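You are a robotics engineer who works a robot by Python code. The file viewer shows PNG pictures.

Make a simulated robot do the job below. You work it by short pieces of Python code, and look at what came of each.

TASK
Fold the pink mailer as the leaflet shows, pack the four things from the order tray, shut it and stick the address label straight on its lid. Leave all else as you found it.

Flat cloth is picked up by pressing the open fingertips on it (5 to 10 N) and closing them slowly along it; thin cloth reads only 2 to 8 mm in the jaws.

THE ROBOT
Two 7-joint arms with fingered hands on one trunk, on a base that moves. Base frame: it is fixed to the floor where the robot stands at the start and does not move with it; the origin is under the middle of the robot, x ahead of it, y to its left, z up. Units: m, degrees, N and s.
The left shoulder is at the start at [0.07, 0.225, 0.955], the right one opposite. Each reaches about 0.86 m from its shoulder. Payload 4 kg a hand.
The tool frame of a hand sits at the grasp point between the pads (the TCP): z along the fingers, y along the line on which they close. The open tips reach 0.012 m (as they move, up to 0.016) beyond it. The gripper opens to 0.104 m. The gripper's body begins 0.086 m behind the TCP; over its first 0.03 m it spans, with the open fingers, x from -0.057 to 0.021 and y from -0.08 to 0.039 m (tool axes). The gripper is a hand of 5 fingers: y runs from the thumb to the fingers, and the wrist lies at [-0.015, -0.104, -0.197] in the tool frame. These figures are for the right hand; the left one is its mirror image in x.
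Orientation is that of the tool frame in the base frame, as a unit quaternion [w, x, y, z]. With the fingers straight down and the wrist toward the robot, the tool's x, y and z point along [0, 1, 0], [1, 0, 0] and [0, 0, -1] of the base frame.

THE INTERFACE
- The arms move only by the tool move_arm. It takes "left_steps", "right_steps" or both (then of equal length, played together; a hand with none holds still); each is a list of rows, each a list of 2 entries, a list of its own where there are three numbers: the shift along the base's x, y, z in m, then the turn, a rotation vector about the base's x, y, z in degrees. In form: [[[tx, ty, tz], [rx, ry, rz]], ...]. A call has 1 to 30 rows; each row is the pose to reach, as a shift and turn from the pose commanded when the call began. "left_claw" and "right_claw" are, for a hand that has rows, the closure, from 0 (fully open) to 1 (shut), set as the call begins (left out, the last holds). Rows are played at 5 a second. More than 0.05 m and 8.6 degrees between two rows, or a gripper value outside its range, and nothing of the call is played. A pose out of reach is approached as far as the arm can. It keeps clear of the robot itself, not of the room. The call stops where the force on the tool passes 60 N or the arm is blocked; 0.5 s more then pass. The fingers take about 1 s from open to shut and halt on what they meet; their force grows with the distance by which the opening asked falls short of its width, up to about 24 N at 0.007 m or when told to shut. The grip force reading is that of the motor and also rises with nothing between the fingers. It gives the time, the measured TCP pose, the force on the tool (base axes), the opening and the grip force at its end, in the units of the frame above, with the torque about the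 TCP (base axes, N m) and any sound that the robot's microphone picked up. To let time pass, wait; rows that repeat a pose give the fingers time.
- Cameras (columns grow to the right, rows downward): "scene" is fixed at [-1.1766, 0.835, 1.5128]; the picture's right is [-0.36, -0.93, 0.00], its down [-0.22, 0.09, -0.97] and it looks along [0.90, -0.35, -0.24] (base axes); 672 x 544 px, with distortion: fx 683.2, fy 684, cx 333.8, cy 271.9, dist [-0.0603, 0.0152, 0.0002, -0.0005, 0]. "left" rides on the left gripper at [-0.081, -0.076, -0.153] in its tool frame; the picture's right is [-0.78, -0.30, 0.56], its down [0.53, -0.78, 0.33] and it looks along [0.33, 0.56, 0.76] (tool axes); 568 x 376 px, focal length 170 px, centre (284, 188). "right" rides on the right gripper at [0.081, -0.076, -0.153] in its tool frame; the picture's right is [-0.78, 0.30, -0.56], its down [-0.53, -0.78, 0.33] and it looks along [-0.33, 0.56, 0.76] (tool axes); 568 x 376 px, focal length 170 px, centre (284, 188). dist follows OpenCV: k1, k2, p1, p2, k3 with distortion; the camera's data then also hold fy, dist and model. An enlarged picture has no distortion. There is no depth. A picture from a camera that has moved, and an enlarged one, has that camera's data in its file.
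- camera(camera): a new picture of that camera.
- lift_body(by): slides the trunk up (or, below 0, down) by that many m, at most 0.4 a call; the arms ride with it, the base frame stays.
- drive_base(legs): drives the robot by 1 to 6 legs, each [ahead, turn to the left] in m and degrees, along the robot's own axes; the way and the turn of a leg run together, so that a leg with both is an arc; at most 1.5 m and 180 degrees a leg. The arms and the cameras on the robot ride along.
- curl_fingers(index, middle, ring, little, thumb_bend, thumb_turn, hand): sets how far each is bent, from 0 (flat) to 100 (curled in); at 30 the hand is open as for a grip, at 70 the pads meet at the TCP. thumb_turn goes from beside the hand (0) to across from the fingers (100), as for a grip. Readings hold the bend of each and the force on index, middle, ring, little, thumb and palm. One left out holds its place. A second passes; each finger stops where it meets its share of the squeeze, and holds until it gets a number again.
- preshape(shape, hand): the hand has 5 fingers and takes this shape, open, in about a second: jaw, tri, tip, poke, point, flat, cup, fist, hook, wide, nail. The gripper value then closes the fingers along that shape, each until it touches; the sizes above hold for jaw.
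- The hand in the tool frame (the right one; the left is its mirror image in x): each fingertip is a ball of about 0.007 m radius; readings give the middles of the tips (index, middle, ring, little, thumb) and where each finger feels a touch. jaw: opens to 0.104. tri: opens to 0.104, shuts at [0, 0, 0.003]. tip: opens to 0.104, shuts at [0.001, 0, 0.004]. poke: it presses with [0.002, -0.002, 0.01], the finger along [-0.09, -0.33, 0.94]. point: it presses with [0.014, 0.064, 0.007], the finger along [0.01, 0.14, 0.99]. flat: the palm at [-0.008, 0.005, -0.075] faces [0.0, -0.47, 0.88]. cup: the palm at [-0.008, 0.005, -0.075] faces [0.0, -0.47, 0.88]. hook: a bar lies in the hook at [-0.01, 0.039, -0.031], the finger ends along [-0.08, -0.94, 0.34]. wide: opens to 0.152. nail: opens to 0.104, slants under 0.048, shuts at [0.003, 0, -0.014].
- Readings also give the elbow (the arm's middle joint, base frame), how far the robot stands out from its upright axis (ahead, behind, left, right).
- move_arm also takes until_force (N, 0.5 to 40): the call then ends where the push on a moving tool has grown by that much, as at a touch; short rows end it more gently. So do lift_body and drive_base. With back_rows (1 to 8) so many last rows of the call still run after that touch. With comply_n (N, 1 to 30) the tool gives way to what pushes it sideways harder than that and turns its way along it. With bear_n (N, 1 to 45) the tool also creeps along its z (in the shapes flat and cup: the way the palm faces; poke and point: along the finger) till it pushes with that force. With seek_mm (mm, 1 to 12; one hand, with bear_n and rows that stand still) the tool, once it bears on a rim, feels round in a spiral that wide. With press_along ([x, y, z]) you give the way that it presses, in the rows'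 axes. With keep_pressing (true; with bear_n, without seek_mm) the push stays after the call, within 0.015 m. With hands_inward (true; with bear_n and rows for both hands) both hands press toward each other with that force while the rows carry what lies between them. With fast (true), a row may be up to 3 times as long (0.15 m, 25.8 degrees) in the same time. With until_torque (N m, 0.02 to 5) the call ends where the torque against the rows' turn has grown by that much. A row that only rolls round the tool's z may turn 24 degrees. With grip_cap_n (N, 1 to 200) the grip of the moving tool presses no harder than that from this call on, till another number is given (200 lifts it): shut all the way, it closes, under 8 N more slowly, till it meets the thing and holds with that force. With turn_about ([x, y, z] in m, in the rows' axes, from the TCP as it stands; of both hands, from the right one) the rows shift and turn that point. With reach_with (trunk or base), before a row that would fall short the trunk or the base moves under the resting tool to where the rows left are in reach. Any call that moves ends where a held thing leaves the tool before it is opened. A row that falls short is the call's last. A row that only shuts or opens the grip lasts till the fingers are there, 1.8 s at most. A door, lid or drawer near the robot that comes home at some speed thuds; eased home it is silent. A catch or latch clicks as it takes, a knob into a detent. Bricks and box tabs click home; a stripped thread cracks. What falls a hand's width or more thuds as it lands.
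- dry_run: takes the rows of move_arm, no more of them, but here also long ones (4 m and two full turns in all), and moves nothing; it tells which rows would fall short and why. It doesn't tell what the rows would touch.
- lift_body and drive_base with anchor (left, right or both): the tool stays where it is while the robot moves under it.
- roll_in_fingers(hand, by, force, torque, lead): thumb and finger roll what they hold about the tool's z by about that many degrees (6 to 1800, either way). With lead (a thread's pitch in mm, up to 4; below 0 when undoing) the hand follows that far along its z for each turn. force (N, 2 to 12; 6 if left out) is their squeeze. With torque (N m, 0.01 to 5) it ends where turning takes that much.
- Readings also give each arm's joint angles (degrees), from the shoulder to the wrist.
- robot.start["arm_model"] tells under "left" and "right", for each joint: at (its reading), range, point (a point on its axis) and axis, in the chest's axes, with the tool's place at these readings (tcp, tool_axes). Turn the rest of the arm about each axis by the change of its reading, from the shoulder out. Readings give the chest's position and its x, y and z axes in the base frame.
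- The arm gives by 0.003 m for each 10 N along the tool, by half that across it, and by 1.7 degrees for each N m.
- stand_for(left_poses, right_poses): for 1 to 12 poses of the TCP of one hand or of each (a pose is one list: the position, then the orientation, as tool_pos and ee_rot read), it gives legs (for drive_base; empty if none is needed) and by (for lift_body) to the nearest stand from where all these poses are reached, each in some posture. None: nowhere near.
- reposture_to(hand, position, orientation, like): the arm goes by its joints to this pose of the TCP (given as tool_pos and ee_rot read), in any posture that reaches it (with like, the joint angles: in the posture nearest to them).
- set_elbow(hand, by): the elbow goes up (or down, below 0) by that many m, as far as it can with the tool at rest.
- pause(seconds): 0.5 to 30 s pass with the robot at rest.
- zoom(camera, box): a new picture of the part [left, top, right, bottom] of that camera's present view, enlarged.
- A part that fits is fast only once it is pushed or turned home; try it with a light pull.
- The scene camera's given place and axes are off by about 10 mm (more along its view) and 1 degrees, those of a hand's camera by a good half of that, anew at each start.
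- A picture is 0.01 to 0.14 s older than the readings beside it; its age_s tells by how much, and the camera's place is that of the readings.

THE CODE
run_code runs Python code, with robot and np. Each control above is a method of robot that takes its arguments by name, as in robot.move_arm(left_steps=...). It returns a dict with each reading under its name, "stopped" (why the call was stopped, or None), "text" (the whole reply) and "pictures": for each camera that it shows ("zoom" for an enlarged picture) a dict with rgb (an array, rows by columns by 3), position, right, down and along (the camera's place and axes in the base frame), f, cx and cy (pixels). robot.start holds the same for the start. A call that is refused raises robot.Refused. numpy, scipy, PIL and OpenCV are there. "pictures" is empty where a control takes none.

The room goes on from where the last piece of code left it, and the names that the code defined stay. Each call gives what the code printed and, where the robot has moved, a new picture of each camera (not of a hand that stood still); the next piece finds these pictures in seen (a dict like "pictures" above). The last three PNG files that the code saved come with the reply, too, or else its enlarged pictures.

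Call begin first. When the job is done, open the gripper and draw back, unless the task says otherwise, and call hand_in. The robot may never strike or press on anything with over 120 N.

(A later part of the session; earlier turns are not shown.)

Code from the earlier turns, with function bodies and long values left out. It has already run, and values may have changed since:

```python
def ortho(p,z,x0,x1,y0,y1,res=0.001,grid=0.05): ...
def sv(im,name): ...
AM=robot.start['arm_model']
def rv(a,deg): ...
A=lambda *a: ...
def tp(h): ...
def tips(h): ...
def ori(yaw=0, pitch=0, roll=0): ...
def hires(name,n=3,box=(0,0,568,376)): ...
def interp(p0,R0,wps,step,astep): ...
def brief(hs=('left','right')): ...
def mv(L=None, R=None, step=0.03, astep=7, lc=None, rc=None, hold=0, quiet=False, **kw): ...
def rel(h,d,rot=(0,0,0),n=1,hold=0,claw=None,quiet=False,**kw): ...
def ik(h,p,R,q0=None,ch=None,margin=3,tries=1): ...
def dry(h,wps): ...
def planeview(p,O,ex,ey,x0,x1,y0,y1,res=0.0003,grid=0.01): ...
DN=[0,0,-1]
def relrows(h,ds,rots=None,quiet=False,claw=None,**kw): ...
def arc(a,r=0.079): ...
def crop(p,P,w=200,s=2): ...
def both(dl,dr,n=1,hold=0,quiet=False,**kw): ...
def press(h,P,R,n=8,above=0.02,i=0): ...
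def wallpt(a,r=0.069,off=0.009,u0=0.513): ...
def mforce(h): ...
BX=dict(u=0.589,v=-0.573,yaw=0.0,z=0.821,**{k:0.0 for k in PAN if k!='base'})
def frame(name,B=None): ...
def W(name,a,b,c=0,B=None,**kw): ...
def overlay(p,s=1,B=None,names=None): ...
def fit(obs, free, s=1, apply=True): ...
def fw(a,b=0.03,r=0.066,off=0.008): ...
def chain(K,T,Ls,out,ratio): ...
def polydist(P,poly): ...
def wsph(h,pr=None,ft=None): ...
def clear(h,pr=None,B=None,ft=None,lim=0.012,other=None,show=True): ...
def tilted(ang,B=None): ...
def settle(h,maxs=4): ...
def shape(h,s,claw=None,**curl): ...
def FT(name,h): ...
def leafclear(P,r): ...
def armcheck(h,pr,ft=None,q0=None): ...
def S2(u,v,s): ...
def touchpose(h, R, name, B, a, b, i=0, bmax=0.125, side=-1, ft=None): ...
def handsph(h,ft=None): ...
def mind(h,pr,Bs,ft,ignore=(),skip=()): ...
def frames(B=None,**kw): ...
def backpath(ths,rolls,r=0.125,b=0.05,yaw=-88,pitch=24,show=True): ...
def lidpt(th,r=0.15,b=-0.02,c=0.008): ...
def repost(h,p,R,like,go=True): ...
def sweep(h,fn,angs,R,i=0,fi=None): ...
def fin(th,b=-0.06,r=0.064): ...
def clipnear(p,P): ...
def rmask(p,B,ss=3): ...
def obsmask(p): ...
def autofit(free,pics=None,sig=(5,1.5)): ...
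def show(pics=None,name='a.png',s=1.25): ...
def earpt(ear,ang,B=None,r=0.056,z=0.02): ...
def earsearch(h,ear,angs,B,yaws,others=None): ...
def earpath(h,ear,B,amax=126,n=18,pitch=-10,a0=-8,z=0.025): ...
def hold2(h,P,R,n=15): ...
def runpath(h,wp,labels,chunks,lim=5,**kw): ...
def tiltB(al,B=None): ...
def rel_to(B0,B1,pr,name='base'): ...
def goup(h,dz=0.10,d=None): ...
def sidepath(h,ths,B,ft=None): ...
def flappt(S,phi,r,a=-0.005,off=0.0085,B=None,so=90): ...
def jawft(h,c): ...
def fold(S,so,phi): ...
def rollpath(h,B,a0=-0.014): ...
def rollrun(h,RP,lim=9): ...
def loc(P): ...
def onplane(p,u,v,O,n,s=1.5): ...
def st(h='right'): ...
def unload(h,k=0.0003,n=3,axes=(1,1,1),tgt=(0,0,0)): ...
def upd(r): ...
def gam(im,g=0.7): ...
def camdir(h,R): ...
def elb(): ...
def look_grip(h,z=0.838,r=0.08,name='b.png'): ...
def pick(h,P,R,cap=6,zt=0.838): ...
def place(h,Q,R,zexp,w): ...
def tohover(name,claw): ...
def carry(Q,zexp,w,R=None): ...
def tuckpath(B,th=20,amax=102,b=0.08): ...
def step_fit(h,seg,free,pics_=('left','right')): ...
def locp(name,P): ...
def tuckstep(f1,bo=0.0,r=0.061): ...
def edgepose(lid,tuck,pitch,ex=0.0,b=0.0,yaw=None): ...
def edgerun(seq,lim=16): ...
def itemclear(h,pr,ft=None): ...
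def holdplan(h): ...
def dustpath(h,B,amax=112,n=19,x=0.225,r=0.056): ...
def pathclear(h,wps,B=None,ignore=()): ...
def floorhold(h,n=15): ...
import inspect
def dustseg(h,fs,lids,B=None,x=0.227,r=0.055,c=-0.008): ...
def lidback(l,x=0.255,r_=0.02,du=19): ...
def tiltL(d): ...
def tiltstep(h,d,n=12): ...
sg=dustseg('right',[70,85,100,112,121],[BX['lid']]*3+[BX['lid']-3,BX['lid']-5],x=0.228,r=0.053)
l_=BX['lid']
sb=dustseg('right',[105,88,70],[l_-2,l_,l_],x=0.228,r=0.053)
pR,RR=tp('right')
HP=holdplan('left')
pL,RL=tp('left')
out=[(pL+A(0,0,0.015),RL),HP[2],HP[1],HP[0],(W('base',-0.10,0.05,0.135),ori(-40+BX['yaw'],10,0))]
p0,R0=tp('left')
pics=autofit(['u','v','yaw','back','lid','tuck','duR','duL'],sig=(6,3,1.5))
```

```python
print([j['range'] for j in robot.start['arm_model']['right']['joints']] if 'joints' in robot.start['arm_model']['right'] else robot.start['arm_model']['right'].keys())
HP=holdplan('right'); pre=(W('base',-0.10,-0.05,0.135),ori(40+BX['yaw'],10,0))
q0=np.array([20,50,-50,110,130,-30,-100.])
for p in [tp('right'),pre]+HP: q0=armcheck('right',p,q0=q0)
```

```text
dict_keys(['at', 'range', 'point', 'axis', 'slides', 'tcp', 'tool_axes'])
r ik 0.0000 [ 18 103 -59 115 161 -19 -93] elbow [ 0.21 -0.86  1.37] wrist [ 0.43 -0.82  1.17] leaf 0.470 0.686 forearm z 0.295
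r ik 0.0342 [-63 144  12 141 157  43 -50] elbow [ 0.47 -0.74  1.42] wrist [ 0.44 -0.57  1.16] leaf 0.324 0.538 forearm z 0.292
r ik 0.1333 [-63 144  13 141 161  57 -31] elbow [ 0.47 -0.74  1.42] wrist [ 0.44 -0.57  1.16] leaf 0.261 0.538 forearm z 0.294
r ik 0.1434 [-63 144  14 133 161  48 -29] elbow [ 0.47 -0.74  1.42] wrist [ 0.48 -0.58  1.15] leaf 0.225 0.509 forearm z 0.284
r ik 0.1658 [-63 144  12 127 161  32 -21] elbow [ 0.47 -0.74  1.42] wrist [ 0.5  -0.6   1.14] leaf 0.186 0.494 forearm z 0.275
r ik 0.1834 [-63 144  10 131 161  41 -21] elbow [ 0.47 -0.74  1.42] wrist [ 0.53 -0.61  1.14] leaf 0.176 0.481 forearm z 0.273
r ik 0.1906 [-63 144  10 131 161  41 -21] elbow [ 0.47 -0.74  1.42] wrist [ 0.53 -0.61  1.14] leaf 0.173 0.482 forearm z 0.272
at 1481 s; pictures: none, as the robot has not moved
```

```python
print(AM['right']['range'])
def sols(h,pr,n=30,ch=None):
    rg=np.array(AM[h]['range']); out=[]
    for k in range(n):
        e,q,el,wr=ik(h,*pr,q0=rg[:,0]+(rg[:,1]-rg[:,0])*np.random.rand(7),ch=ch)
        if e<1e-3: out.append((np.minimum(q-rg[:,0],rg[:,1]-q).min(),q,el))
    out.sort(key=lambda x:-x[0]); return out
for nm,pr in (('hold',HP[4]),('in',HP[1]),('pre',pre),('now',tp('right'))):
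    print(nm)
    for m,q,el in sols('right',pr)[:6]: print('  ',round(m),np.round(q).astype(int),np.round(el,2))
```

```text
[[-66.0, 170.0], [-23.0, 147.0], [-147.0, 147.0], [2.0, 144.0], [-164.0, 164.0], [-115.0, 115.0], [-172.0, 172.0]]
hold
   34 [  5  11 -41 105 -19 -79  44] [ 0.27 -0.59  0.99]
   22 [  72   20 -125  105   23  -77  115] [ 0.53 -0.65  1.21]
   12 [  -5   -3  -26  105  152   72 -154] [ 0.23 -0.51  0.98]
   10 [ -9 -13 -18 105 -32 -67  16] [ 0.21 -0.46  0.99]
   10 [ -9 -13 -18 105 -32 -66  16] [ 0.21 -0.45  0.99]
   5 [  68   22 -120  105 -159   78  -70] [ 0.51 -0.67  1.19]
in
   23 [ 20  27 -66 121 -21 -91  65] [ 0.34 -0.68  1.03]
   23 [  9  21 -53 121 -27 -86  54] [ 0.29 -0.64  1.  ]
   20 [  78   20 -127  121   13  -95  121] [ 0.53 -0.66  1.24]
   18 [  71   25 -119  121    8  -97  113] [ 0.51 -0.68  1.2 ]
   18 [-13  -5 -28 121 -38 -66  23] [ 0.18 -0.49  0.99]
   15 [ -13   -5  -28  121  142   66 -157] [ 0.18 -0.49  0.99]
pre
   4 [  71   62 -119  140   -2  -48   78] [ 0.37 -0.83  1.25]
   4 [  91   54 -141  140  -10  -50   96] [ 0.42 -0.81  1.3 ]
   4 [  75   61 -123  140   -3  -48   80] [ 0.38 -0.83  1.26]
   4 [  -9   44  -27  140 -157   59 -166] [ 0.2  -0.76  1.07]
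   4 [ 48  65 -93 140   5 -48  62] [ 0.33 -0.84  1.21]
   4 [ -19   20  -10  140 -153   70  168] [ 0.15 -0.64  1.01]
now
   29 [  86  102 -115  115  -55   28  117] [ 0.16 -0.86  1.31]
   29 [ 51 101 -86 115 -41  22 105] [ 0.18 -0.86  1.34]
   28 [ -3 108 -44 116   8  18  63] [ 0.23 -0.86  1.4 ]
   28 [-35  53  32 116 -87  60 132] [ 0.12 -0.8   1.15]
   28 [  91  103 -119  116  122  -29  -61] [ 0.16 -0.86  1.3 ]
   24 [ 49 101 -84 116 140 -22 -76] [ 0.18 -0.86  1.34]
at 1481 s; pictures: none, as the robot has not moved
```

```python
shape('right','tip',claw=0.36)
pre0=(W('base',-0.09,-0.17,0.14),ori(45+BX['yaw'],12,0)); pre=(W('base',-0.075,-0.05,0.125),ori(30+BX['yaw'],14,0))
pathclear('right',[pre0,pre]+HP[:4]); dry('right',[pre0,pre]+HP[:4])
for m,q,el in sols('right',pre0)[:8]: print('  ',round(m),np.round(q).astype(int),np.round(el,2))
```

```text
r path clearance 0.0117 ('front', 'thumb_tip') at 36 / 43 leaf 0.219
every row is in reach
right fingertips at the last pose, as now bent (base frame): [[0.782, 0.007, 0.841], [0.744, -0.015, 0.893], [0.748, -0.029, 0.903], [0.752, -0.039, 0.911], [0.71, -0.029, 0.842]]
   11 [ 48  89 -92 133  22 -14  41] [ 0.23 -0.87  1.3 ]
   11 [  74   89 -118  133   21  -14   42] [ 0.23 -0.87  1.3 ]
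   11 [-11  89 -32 133  26 -14  37] [ 0.23 -0.87  1.29]
   11 [ 44  89 -87 133  22 -14  41] [ 0.23 -0.87  1.3 ]
   11 [-50 101   1 133 -22 -14  90] [ 0.27 -0.86  1.34]
   11 [ 54  89 -98 133  22 -14  41] [ 0.23 -0.87  1.3 ]
   11 [-34  59   7 133  62 -39 -16] [ 0.14 -0.81  1.16]
   11 [-27  33  15 133  62 -63 -32] [ 0.12 -0.71  1.06]
at 1486 s; pictures: scene, right
```

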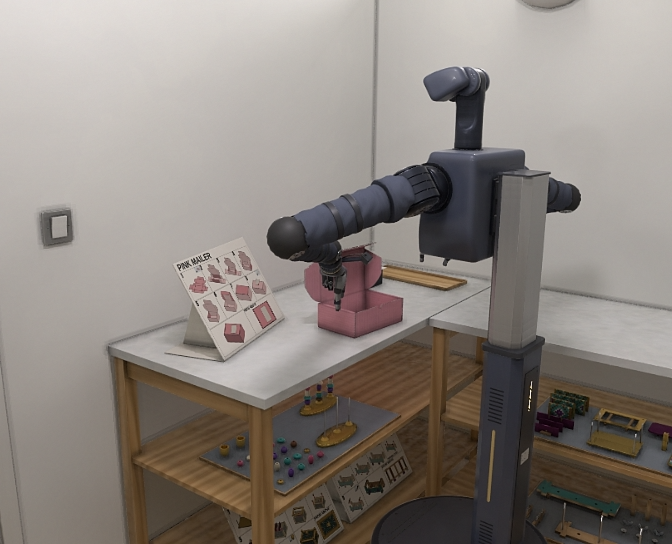

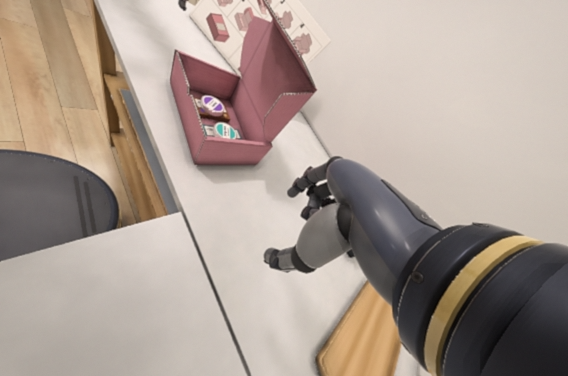

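```python
mv(R=[pre0,pre,HP[0]],step=0.015,astep=6,hold=2); elb()
pics=autofit(['u','v','yaw'],sig=(3,1.5))
pr_=hires('right',3,(150,60,380,300))
Rb,tb=frame('base')
o=ortho(pr_,0.842,BX['u']-0.09,BX['u']+0.09,BX['v']-0.12,BX['v']+0.12,0.0003,0.02); sv(o,'b.png')
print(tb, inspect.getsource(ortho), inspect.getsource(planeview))
```

```text
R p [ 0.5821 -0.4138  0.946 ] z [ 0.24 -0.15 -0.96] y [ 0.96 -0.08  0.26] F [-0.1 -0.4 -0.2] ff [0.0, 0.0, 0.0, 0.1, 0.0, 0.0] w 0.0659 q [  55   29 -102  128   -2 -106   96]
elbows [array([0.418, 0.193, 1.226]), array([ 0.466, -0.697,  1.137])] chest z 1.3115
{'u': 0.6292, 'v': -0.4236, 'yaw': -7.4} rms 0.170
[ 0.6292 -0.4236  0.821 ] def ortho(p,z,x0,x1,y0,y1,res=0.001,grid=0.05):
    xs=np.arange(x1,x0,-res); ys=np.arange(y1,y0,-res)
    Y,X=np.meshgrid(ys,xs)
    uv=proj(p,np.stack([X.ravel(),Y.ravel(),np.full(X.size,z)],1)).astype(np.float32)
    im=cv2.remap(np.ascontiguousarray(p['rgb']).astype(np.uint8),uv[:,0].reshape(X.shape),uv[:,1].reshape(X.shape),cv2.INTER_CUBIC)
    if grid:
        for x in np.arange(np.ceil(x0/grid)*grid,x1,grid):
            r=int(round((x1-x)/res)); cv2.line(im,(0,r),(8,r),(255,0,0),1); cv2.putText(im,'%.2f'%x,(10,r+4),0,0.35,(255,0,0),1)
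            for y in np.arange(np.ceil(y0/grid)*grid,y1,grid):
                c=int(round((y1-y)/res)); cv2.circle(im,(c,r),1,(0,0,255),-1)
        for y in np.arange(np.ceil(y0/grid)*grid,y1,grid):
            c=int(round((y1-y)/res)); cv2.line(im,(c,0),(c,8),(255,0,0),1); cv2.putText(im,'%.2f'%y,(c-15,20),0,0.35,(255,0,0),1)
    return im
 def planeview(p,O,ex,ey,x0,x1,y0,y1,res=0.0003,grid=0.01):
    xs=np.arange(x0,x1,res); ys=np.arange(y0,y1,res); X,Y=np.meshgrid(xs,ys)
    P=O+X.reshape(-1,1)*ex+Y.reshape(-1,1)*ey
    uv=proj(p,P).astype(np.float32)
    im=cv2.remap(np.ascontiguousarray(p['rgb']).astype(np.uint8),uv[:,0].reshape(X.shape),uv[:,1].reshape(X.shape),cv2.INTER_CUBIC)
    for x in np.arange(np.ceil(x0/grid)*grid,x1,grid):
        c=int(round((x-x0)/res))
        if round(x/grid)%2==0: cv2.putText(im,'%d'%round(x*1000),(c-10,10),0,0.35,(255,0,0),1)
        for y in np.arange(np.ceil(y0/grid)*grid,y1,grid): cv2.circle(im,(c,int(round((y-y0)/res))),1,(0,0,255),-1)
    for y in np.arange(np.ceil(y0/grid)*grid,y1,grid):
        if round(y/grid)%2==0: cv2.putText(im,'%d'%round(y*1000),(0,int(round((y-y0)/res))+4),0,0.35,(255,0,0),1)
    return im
at 1491 s; pictures: scene, right, b.png
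```

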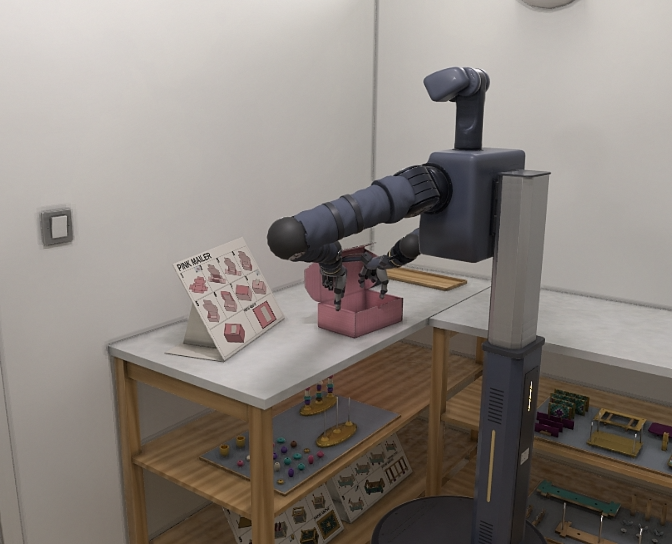

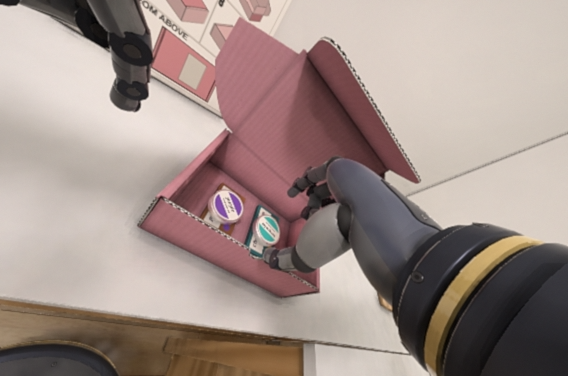

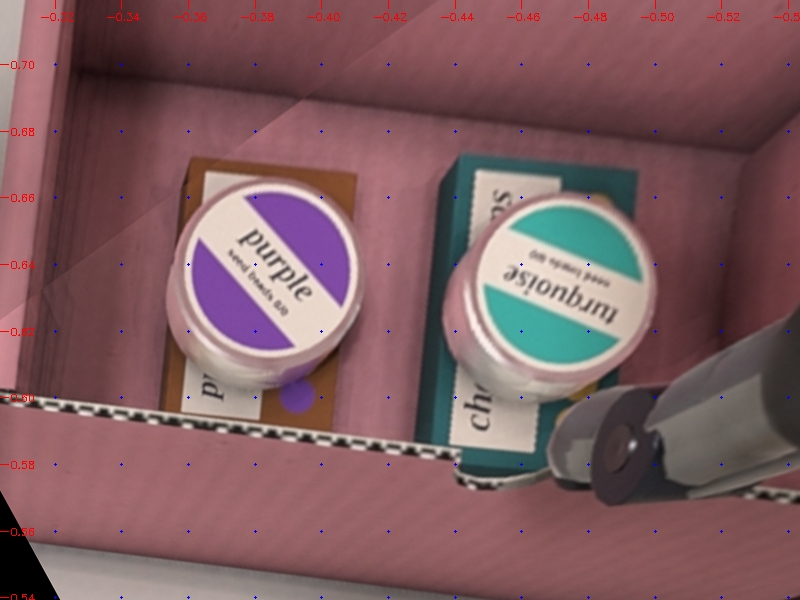

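```python
HP=holdplan('right'); print(pathclear('right',HP[:4]),[itemclear('right',p) for p in HP[2:]])
mv(R=HP[:3],step=0.012,hold=1,quiet=True)
mv(R=[HP[3]],step=0.006,hold=1,quiet=True,until_force=3)
rel('right',[0,0,-0.02],n=8,until_force=3,quiet=True)
rel('right',[0,0,0],hold=4,bear_n=13,press_along=DN,keep_pressing=True)
Rb,tb=frame('base'); print(np.round((tips('right')[[0,4]]-tb)@Rb,4)); elb()
pR,RR=tp('right'); tI=tips('right')[0]; bax=rv([0,0,1],BX['yaw'])@A(0,1,0); aax=rv([0,0,1],BX['yaw'])@A(1,0,0)
def tiltR(d): Q=rv(bax,d); return (tI+Q@(pR-tI)+aax*0.007*np.radians(d),Q@RR)
for d,l in [(0,0),(10,0),(16,0),(16,7),(18,7)]:
    B=dict(BX); B['lid']=l; print(d,l,end=' '); clear('right',tiltR(d),B,lim=0.016)
dry('right',[tiltR(d) for d in (6,12,18)])
```

```text
r path clearance 0.0117 ('front', 'thumb_tip') at 6 / 13 leaf 0.221
0.011717943551405447 [(0.0159, 'index_tip'), (0.0075, 'index_tip'), (0.0069, 'index')]
STOPPED stopped in row 7 (right hand): the force on the tool changed by as much as was asked; the commanded pose now lies on the row's line, as far along as the tool got
R p [ 0.62   -0.4178  0.8353] z [-0.01 -0.12 -0.99] y [ 0.99 -0.13  0.  ] F [-2.7 -1.2 13.6] ff [9.9, 0.0, 0.1, 0.0, 3.7, 0.1] w 0.0687 q [ 51  27 -99 105  11 -84  94]
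[[ 0.0294  0.0036  0.0111]
 [-0.051   0.0036  0.0114]]
elbows [array([0.418, 0.193, 1.226]), array([ 0.461, -0.686,  1.119])] chest z 1.3124
0 0 r base/thumb_tip:3 base/index_tip:3 table/thumb_tip:5 table/index_tip:5
10 0 r base/index_tip:3 table/index_tip:5
16 0 r base/index_tip:3 table/index_tip:5 tuck/wrist:16
16 7 r tuck/wrist:-7 base/index_tip:3 table/index_tip:5
18 7 r tuck/wrist:-15 base/index_tip:3 table/index_tip:5 lid/palm:14 tuck/cam:14 back/index:15 lid/middle:15 base/index:16 lid/ring:16
every row is in reach
right fingertips at the last pose, as now bent (base frame): [[0.785, 0.007, 0.824], [0.763, -0.007, 0.887], [0.77, -0.02, 0.897], [0.776, -0.028, 0.905], [0.717, -0.027, 0.85]]
at 1498 s; pictures: scene, right
```

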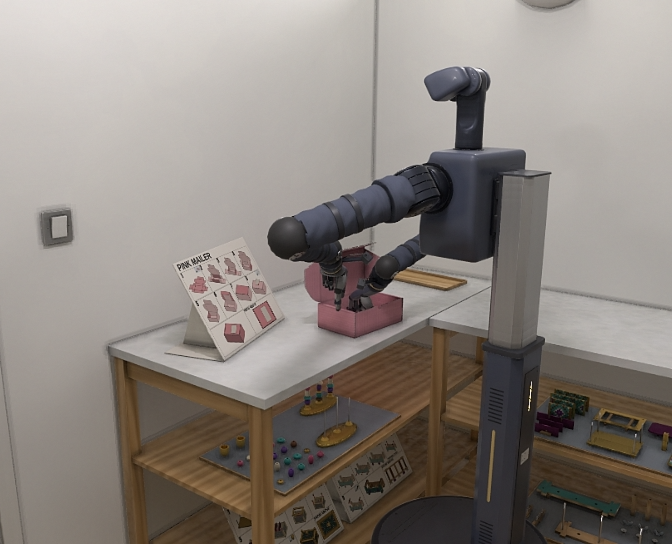

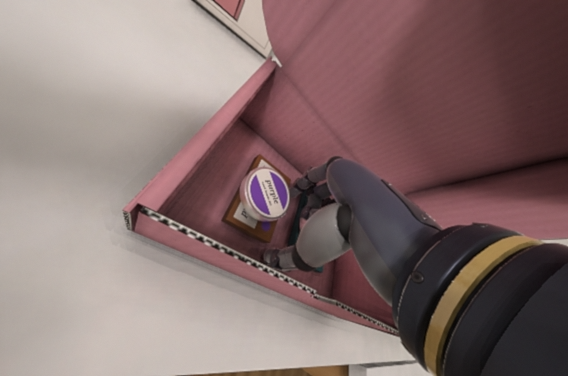

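```python
tiltstep('right',17,n=12)
shape('left','point',index=0,thumb_bend=100,thumb_turn=100)
pics=autofit(['u','v','yaw','lid','tuck','duL'],sig=(4,1.5)); show(pics)
ftl=FT('bar','left'); OR=wsph('right')
fs=[-10,0,8,16,24,32,40,48,56,64,72,80,88]
ls=np.interp(fs,[-10,0,10,40,70,95],[BX['lid'],BX['lid'],5,6,5,4])
segL=dustseg('left',fs,ls,x=0.228,r=0.054)
for p,kw in segL[::2]: 
    B=dict(BX); B.update(kw); B['duL']=max(kw['duL'],0); print(kw['duL'],end=' '); clear('left',p,B,lim=0.012,other=OR)
preL=(segL[0][0][0]+A(0.0,0.04,0.012),segL[0][0][1]); apL=[(A(0.66,-0.12,0.97),ori(-85,12,0)),preL]
pathclear('left',apL+[segL[0][0]]); armcheck('left',preL); dry('left',apL+[x[0] for x in segL])
```

```text
L p [ 0.5643 -0.2166  0.9608] z [ 0.08 -0.15 -0.99] y [ 0.46 -0.87  0.17] F [0.3 0.1 0.5] ff [0.1, 0.1, 0.0, 0.0, 0.0, 0.0] w 0.0679 q [ 56  65 -92 131  40 -30  23]
R p [ 0.6252 -0.4178  0.8474] z [-0.28 -0.09 -0.95] y [ 0.95 -0.12 -0.27] F [-4.6 -1.3 13.8] ff [13.4, 0.1, 0.1, 0.1, 0.0, 0.0] w 0.0671 q [ 55  27 -92  99  34 -81  80]
{'u': 0.6327, 'v': -0.4216, 'yaw': -7.0, 'lid': 1.9, 'tuck': 69.2, 'duL': 2.5} rms 0.120
-10.0 l duL/index_tip:9 duL/index:10 other/index_tip/cam:120
8.0 l duL/index_tip:-1 duL/index:2 other/index_tip/cam:104
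24.0 l duL/index_tip:0 duL/index:6 other/index_tip/cam:90
40.0 l duL/index_tip:1 duL/index:9 other/index_tip/cam:76
56.0 l duL/index_tip:1 duL/index:11 other/index_tip/cam:63
72.0 l duL/index_tip:2 other/index/cam:49
88.0 l duL/index_tip:2 other/index/cam:38
l path clearance 0.0098 ('duL', 'index_tip') at 23 / 26 leaf 0.058
l ik 0.0000 [ 69  39 -89  57 135 -67 -96] elbow [0.53 0.09 1.21] wrist [ 0.81 -0.01  1.11] leaf 0.058 0.049 forearm z 0.239
every row is in reach
left fingertips at the last pose, as now bent (base frame): [[0.724, 0.109, 0.967], [0.671, 0.204, 0.977], [0.68, 0.218, 0.981], [0.689, 0.226, 0.986], [0.684, 0.155, 0.965]]
at 1507 s; pictures: scene, right, left, a.png
```

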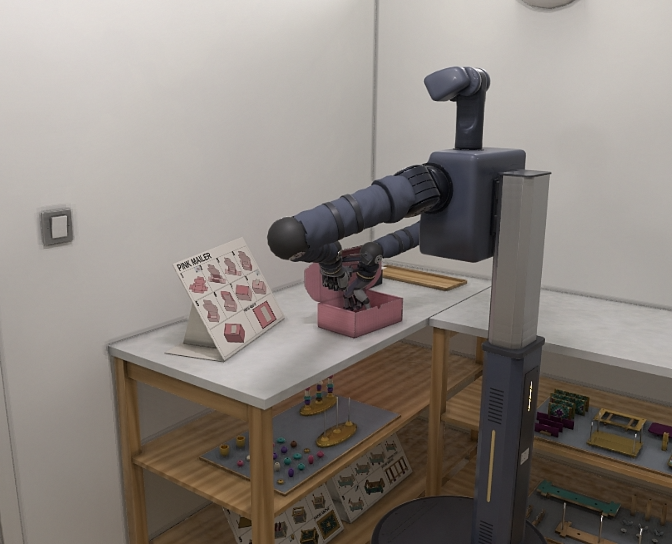

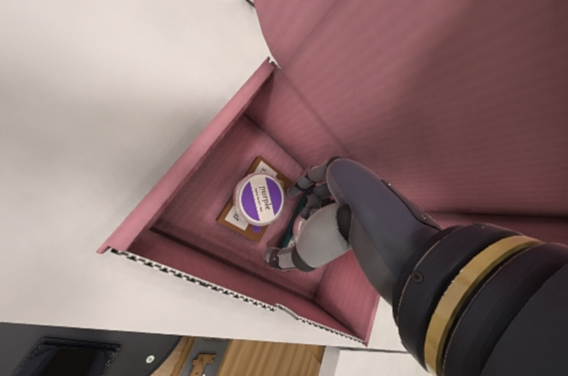

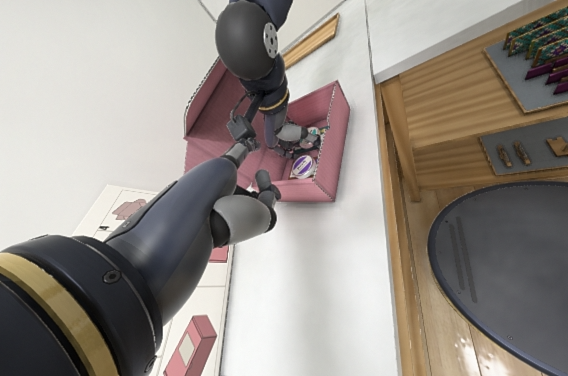

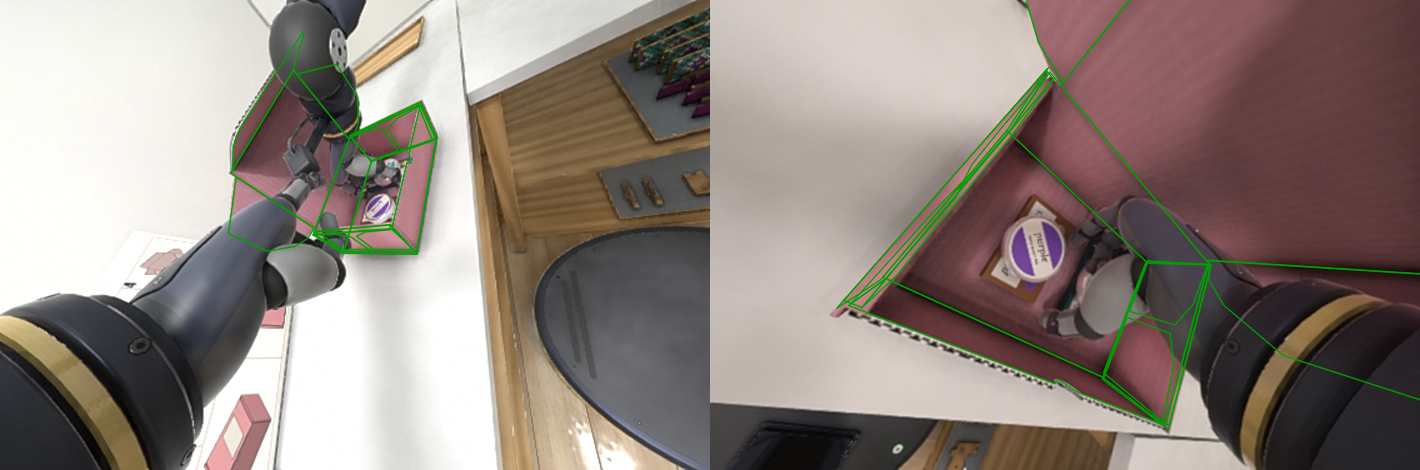

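```python
mv(L=apL,step=0.015,astep=6,hold=2); elb()
pics=autofit(['lid','duL'],sig=(4,1.5)); show(pics,'b.png'); print(locp('duL',tips('left')[0]))
mv(L=[segL[0][0]],step=0.008,hold=1,quiet=True,until_force=2)
i=runpath('left',[x[0] for x in segL[1:]],fs[1:],[3,5,7],lim=4.2)
BX.update(segL[i][1])
pics=autofit(['lid','duL'],sig=(8,4,1.5)); show(pics); print(locp('duL',tips('left')[0]))
```

```text
L p [ 0.7676 -0.1482  0.9393] z [-0.03 -0.2  -0.98] y [-0.15 -0.97  0.2 ] F [-0.1  0.3 -0.5] ff [0.0, 0.0, 0.1, 0.1, 0.0, 0.0] w 0.0459 q [ 68  39 -87  57 134 -67 -96]
elbows [array([0.53 , 0.083, 1.21 ]), array([ 0.476, -0.692,  1.138])] chest z 1.3124
{'lid': -0.8, 'duL': 3.6} rms 0.142
[ 0.2377  0.1988 -0.0123]
16 [ 1.   0.2 -0.5] [0.9, 0.0, 0.1, 0.0, 0.0, 0.0] other [-1.9 -0.  12.7]
32 [2.6 0.6 0.2] [2.7, 0.1, 0.0, 0.1, 0.1, 0.1] other [-1.5 -0.5 11.7]
48 [2.2 0.8 0.6] [1.7, 0.1, 0.0, 0.0, 0.1, 0.0] other [-1.  -0.5 11.7]
{'lid': 8.1, 'duL': 41.2} rms 0.200
[ 0.2235  0.1631 -0.0041]
at 1520 s; pictures: scene, left, b.png, a.png
```

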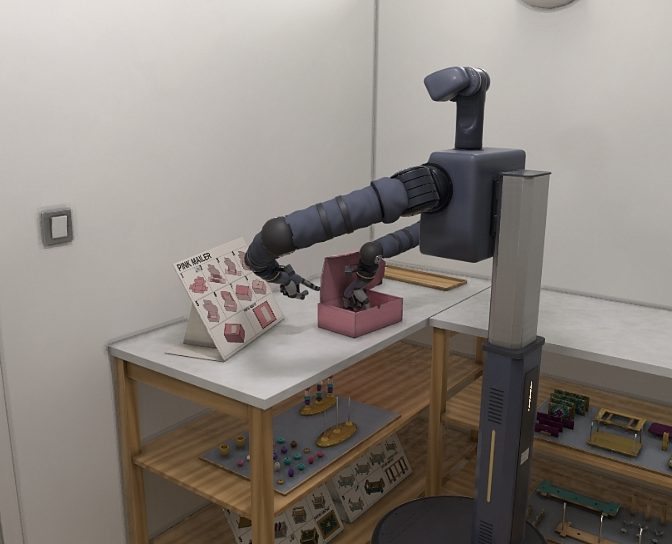

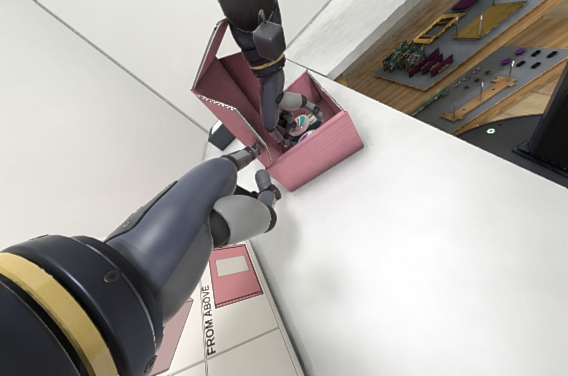

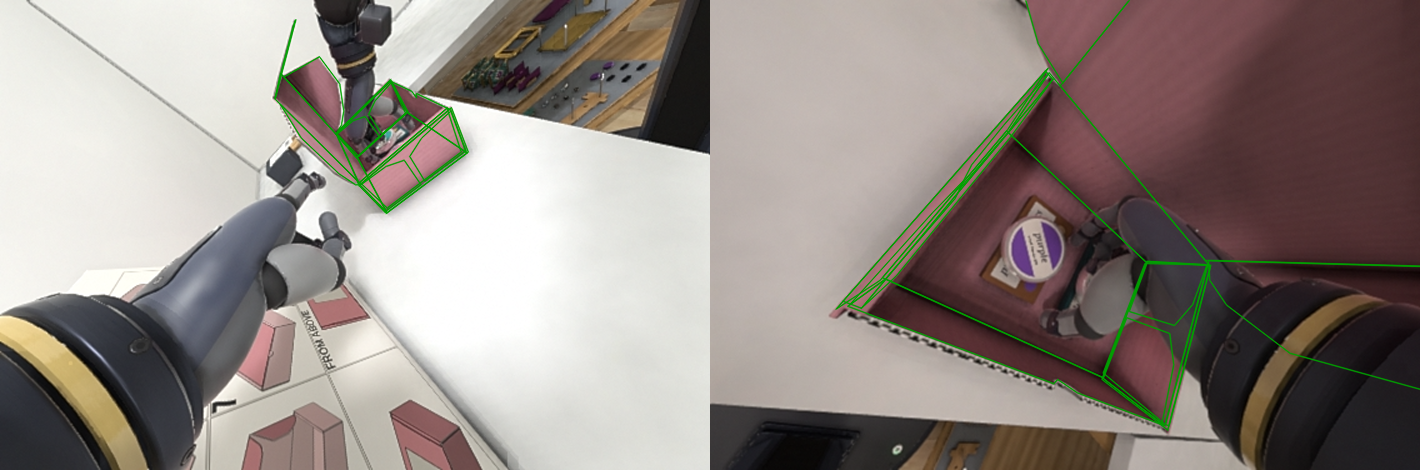

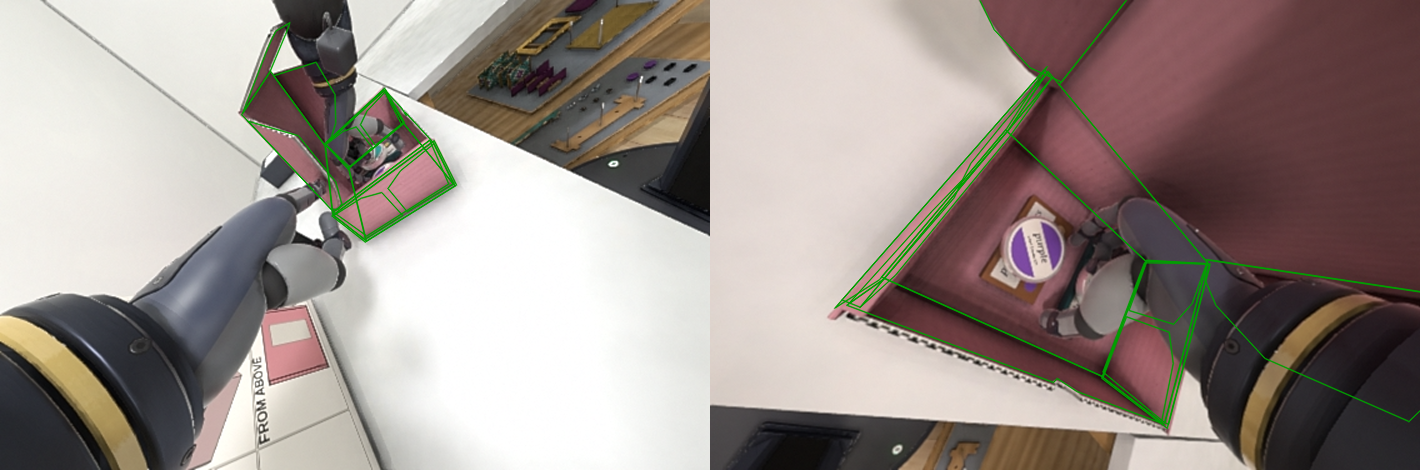

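```python
i=runpath('left',[x[0] for x in segL[8:]],fs[8:],[1,2,3,5],lim=4.2)
if i==5 and np.linalg.norm(mforce('left'))<4:
    tiltstep('right',-8,n=12)
    BX.update(duL=88,lid=5)
    pics=autofit(['u','lid','duL'],sig=(6,3,1.5)); print(locp('duL',tips('left')[0])); show(pics,'b.png')
    f2=[96,105,113,120]; sg=dustseg('left',f2,[3,2,0,-2],x=0.228,r=0.053); OR=wsph('right')
    for p,kw in sg: 
        B=dict(BX); B.update(kw); print(kw['duL'],end=' '); clear('left',p,B,lim=0.012,other=OR); clear('right',None,B,lim=0.012)
```

```text
56 [ 1.   1.2 -0.2] [2.0, 0.0, 0.0, 0.0, 0.0, 0.1] other [-1.4  0.1 12.4]
64 [1.1 1.8 0.6] [1.9, 0.0, 0.1, 0.0, 0.0, 0.0] other [-1.7 -1.1 13.1]
72 [ 0.8  2.  -0.1] [2.1, 0.1, 0.0, 0.0, 0.0, 0.0] other [-2.1 -1.5 12.4]
88 [ 0.4  1.7 -0.4] [1.2, 0.0, 0.1, 0.1, 0.0, 0.0] other [-1.7 -0.7 11.7]
L p [ 0.6661 -0.2176  0.921 ] z [ 0.02 -0.21 -0.98] y [ 0.12 -0.97  0.21] F [0.  2.  0.4] ff [1.3, 0.0, 0.0, 0.1, 0.0, 0.1] w 0.044 q [ 67  52 -98  97 119 -30 -63]
R p [ 0.6239 -0.4172  0.8404] z [-0.15 -0.1  -0.98] y [ 0.98 -0.12 -0.13] F [-3.1  0.1 13.1] ff [13.1, 0.0, 0.0, 0.0, 0.0, 0.1] w 0.0687 q [ 52  28 -94 103  22 -82  87]
{'u': 0.633, 'lid': 5.8, 'duL': 88.8} rms 0.184
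[ 0.2208  0.1584 -0.0125]
96.0 l duL/index_tip:4 other/index/cam:55
r base/index_tip:2 table/index_tip:4
105.0 l duL/index_tip:4 other/index/cam:52
r base/index_tip:2 table/index_tip:4
113.0 l duL/index_tip:4 other/index/cam:51
r base/index_tip:2 table/index_tip:4
120.0 l duL/index_tip:4 other/index/cam:53
r base/index_tip:2 table/index_tip:4
at 1529 s; pictures: scene, right, left, b.png
```

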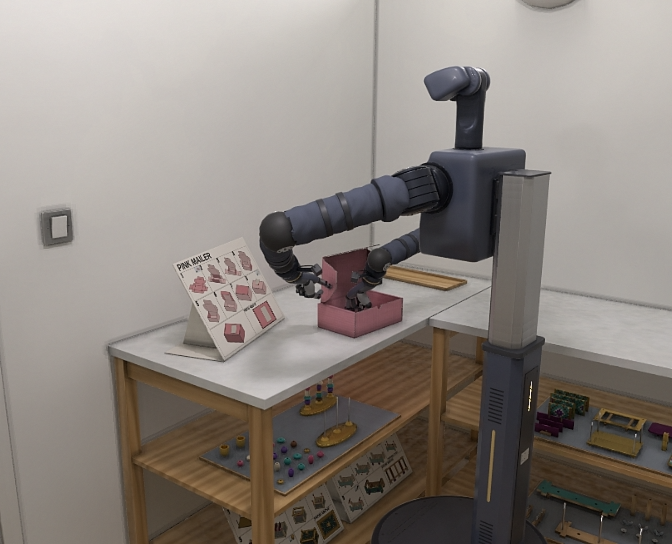

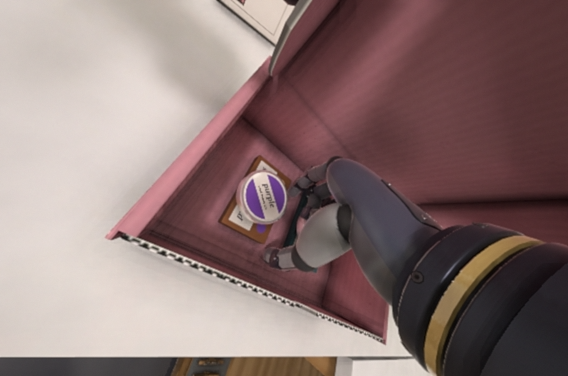

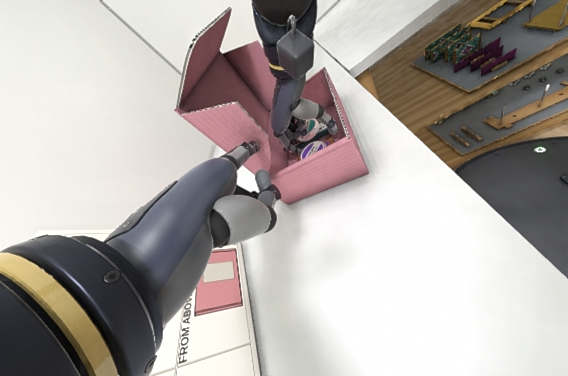

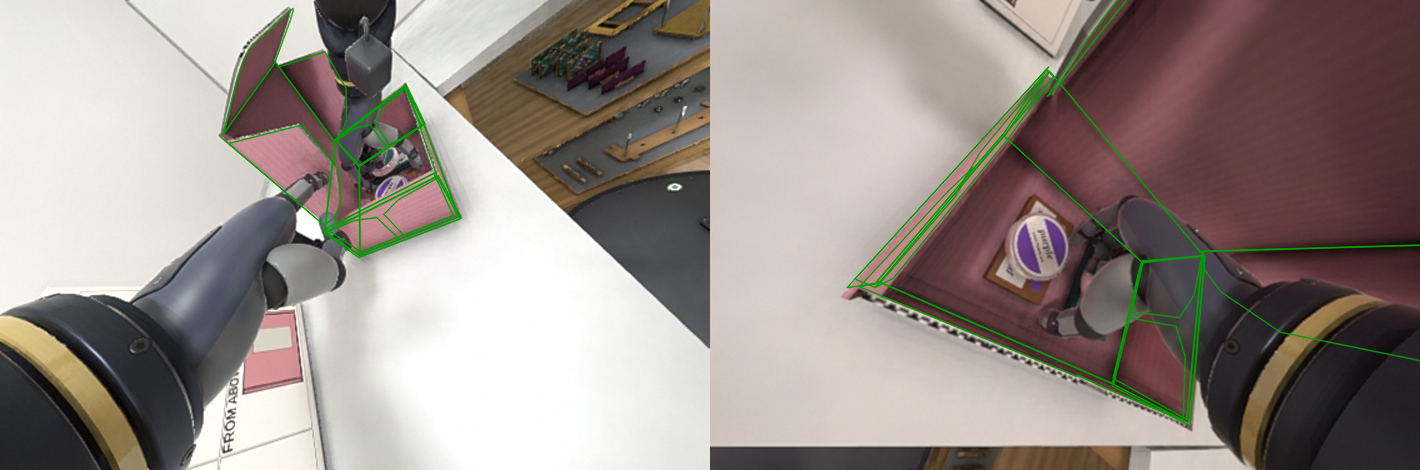

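```python
i=runpath('left',[x[0] for x in sg],f2,[2,4],lim=4.5)
BX.update(sg[i-1][1])
pics=autofit(['lid','duL'],sig=(8,4,1.5)); print(locp('duL',tips('left')[0])); show(pics,'b.png')
sb=dustseg('left',[104,88,70],[0,2,2],x=0.228,r=0.053)
mv(L=[x[0] for x in sb]+[(sb[-1][0][0]+A(-0.01,0.03,0.005),sb[-1][0][1])],step=0.008,hold=3)
BX['duL']=88
pics=autofit(['lid','duL','tuck','duR'],sig=(8,4,1.5)); show(pics)
```

```text
105 [0.1 1.6 0. ] [1.2, 0.0, 0.0, 0.0, 0.0, 0.1] other [-1.3 -0.6 11.1]
120 [-0.5  1.8  0. ] [1.6, 0.1, 0.1, 0.0, 0.0, 0.1] other [-1.4  0.1 11.7]
{'lid': -1.6, 'duL': 120.0} rms 0.180
[ 0.2279  0.1591 -0.0103]
L p [ 0.6771 -0.1729  0.9294] z [ 0.01 -0.2  -0.98] y [ 0.02 -0.98  0.21] F [-0.5  0.3 -0.8] ff [0.0, 0.0, 0.0, 0.0, 0.0, 0.0] w 0.0469 q [ 64  54 -92  91 126 -42 -77]
{'lid': 1.0, 'duL': 83.6, 'tuck': 70.2, 'duR': 87.8} rms 0.166
at 1536 s; pictures: scene, left, b.png, a.png
```

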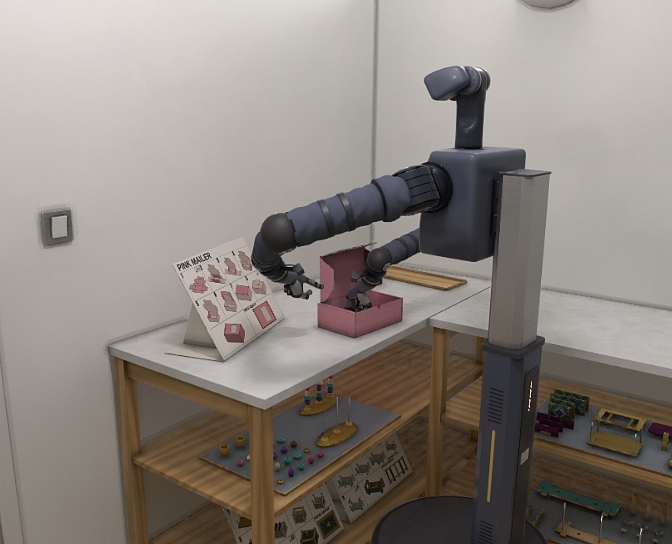

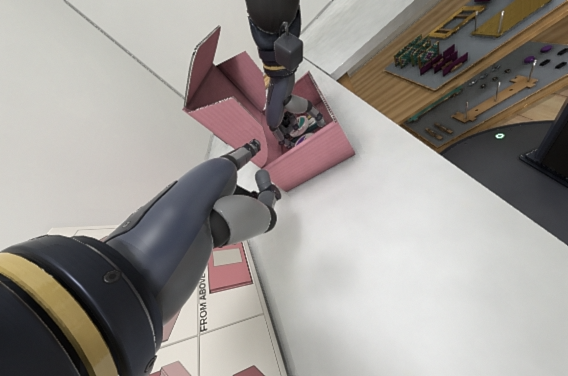

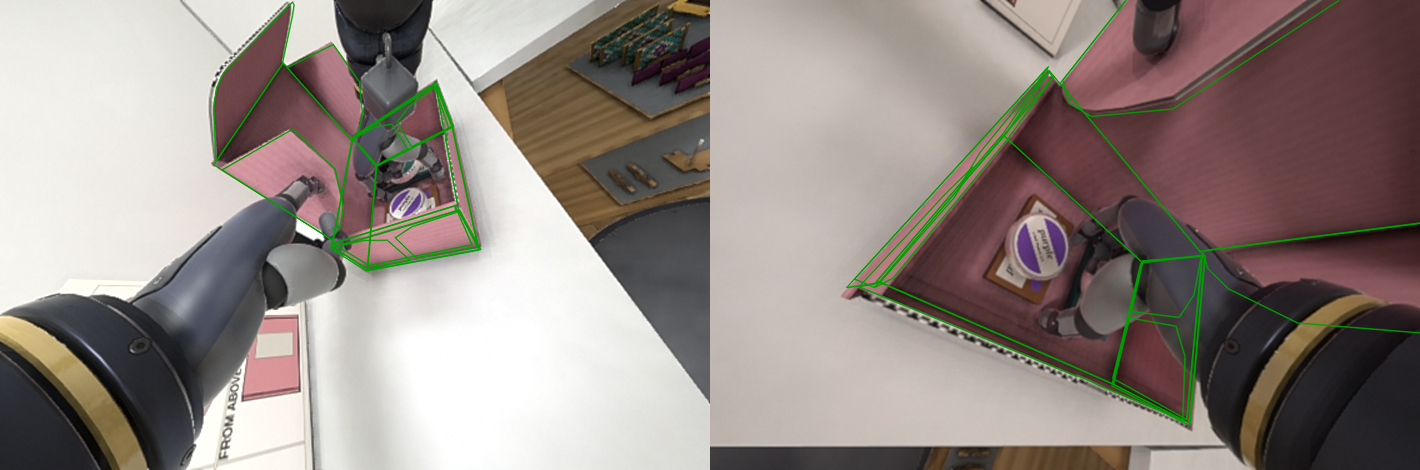

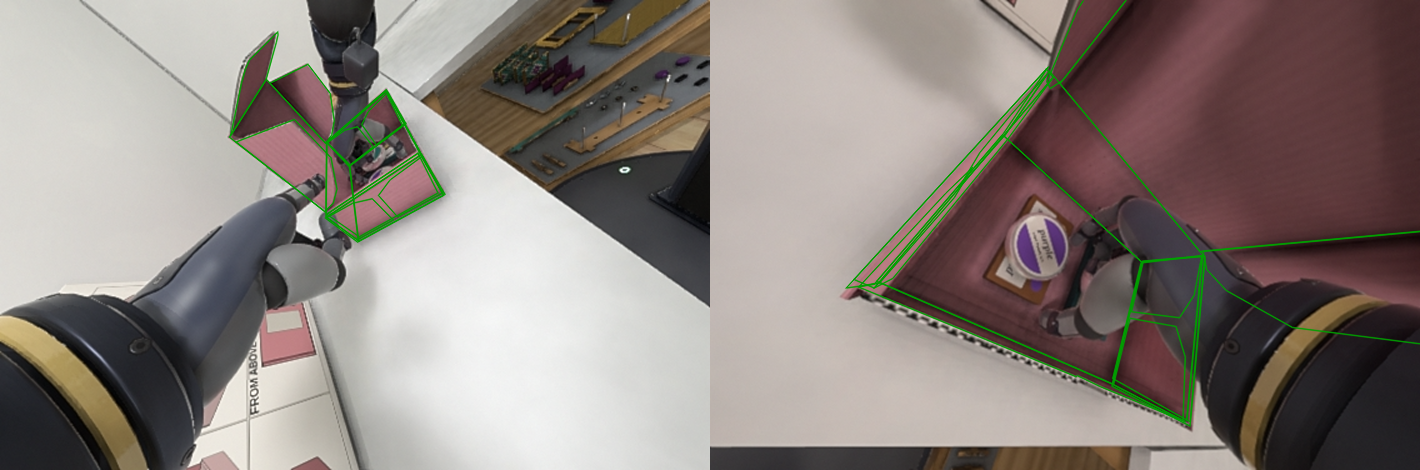

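```python
f2=[72,88,104,116,126]; sg=dustseg('left',f2,[2,2,1,-1,-3],x=0.228,r=0.053)
i=runpath('left',[x[0] for x in sg],f2,[3,5],lim=4.5)
sb=dustseg('left',[108,90,72],[0,1,1],x=0.228,r=0.053)
mv(L=[x[0] for x in sb]+[(sb[-1][0][0]+A(-0.01,0.04,0.005),sb[-1][0][1])],step=0.008,hold=3)
BX['duL']=88
pics=autofit(['lid','duL','tuck','duR'],sig=(6,3,1.5)); show(pics)
```

```text
104 [-0.2  0.8 -0.1] [0.6, 0.1, 0.0, 0.0, 0.1, 0.1] other [-1.7  0.9 11.5]
126 [-0.5  1.8  0.3] [1.7, 0.0, 0.1, 0.1, 0.0, 0.0] other [-1.4 -0.3 12.4]
L p [ 0.6759 -0.1618  0.93  ] z [ 0.   -0.21 -0.98] y [ 0.03 -0.98  0.21] F [ 0.4 -0.7  0.2] ff [0.1, 0.0, 0.0, 0.0, 0.0, 0.0] w 0.0458 q [ 65  56 -92  92 127 -42 -78]
{'lid': -2.1, 'duL': 89.9, 'tuck': 71.5, 'duR': 96.4} rms 0.165
at 1545 s; pictures: scene, left, a.png
```

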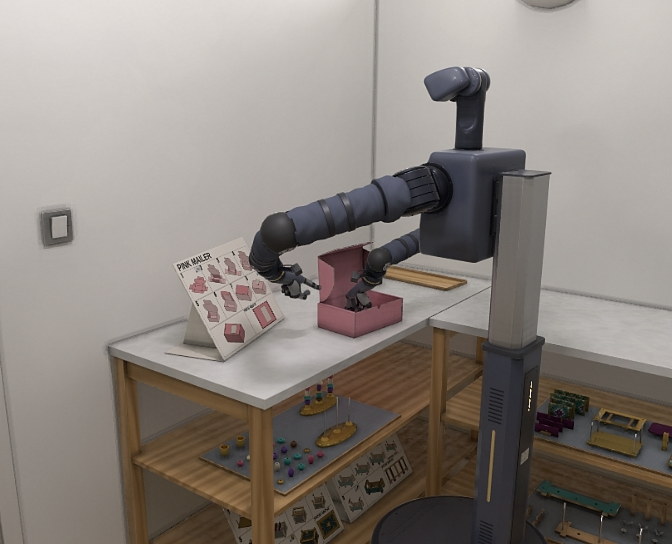

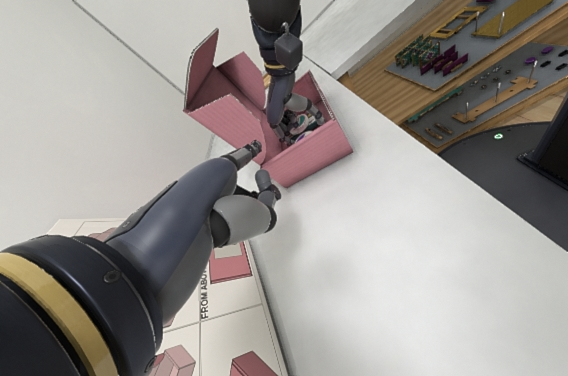

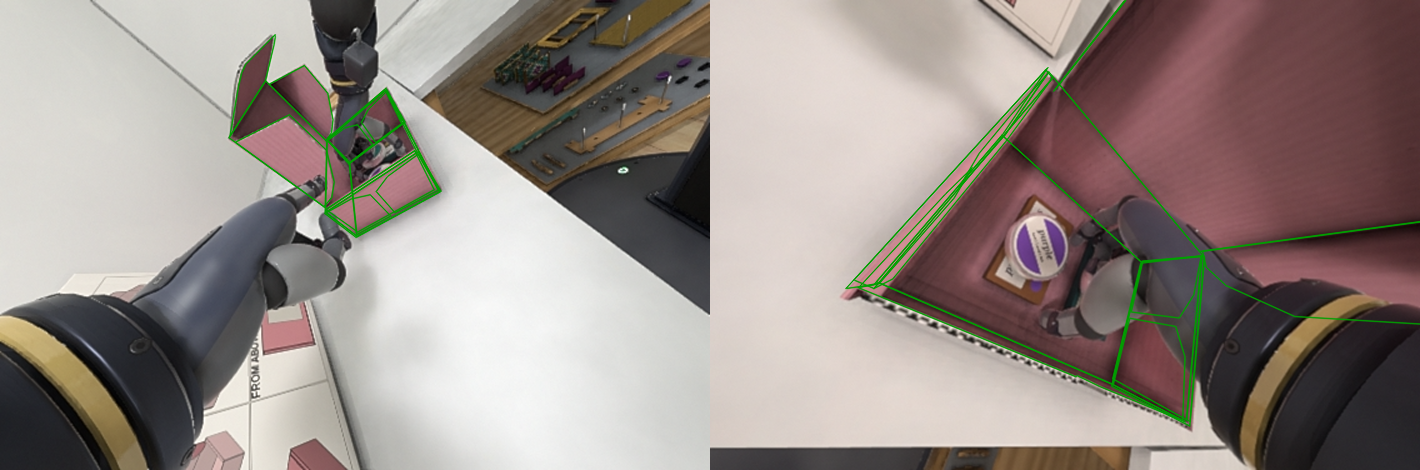

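```python
BX['duR']=88; BX['u']=0.631
HP=holdplan('right'); pR,RR=tp('right')
out=[(pR+A(0,0,0.015),RR),HP[2],HP[1],HP[0]]
if pathclear('right',out)>0.004:
    goup('right',0.015); mv(R=out[1:],step=0.012,hold=2)
    pics=autofit(['u','v','yaw','back','lid','tuck','duR','duL'],sig=(6,3,1.5)); show(pics)
    sv(hires('right',3,(100,0,440,330))['rgb'],'b.png')
```

```text
r path clearance 0.0091 ('base', 'index_tip') at 0 / 13 leaf 0.210
R p [ 0.5798 -0.413   0.9456] z [ 0.24 -0.15 -0.96] y [ 0.96 -0.08  0.25] F [ 0.4  0.  -0.3] ff [0.1, 0.0, 0.0, 0.1, 0.0, 0.0] w 0.0676 q [  53   29 -101  128   -3 -105   95]
{'u': 0.6304, 'v': -0.423, 'yaw': -6.8, 'back': 86.6, 'lid': -0.2, 'tuck': 70.5, 'duR': 92.1, 'duL': 88.3} rms 0.158
at 1548 s; pictures: scene, right, a.png, b.png
```

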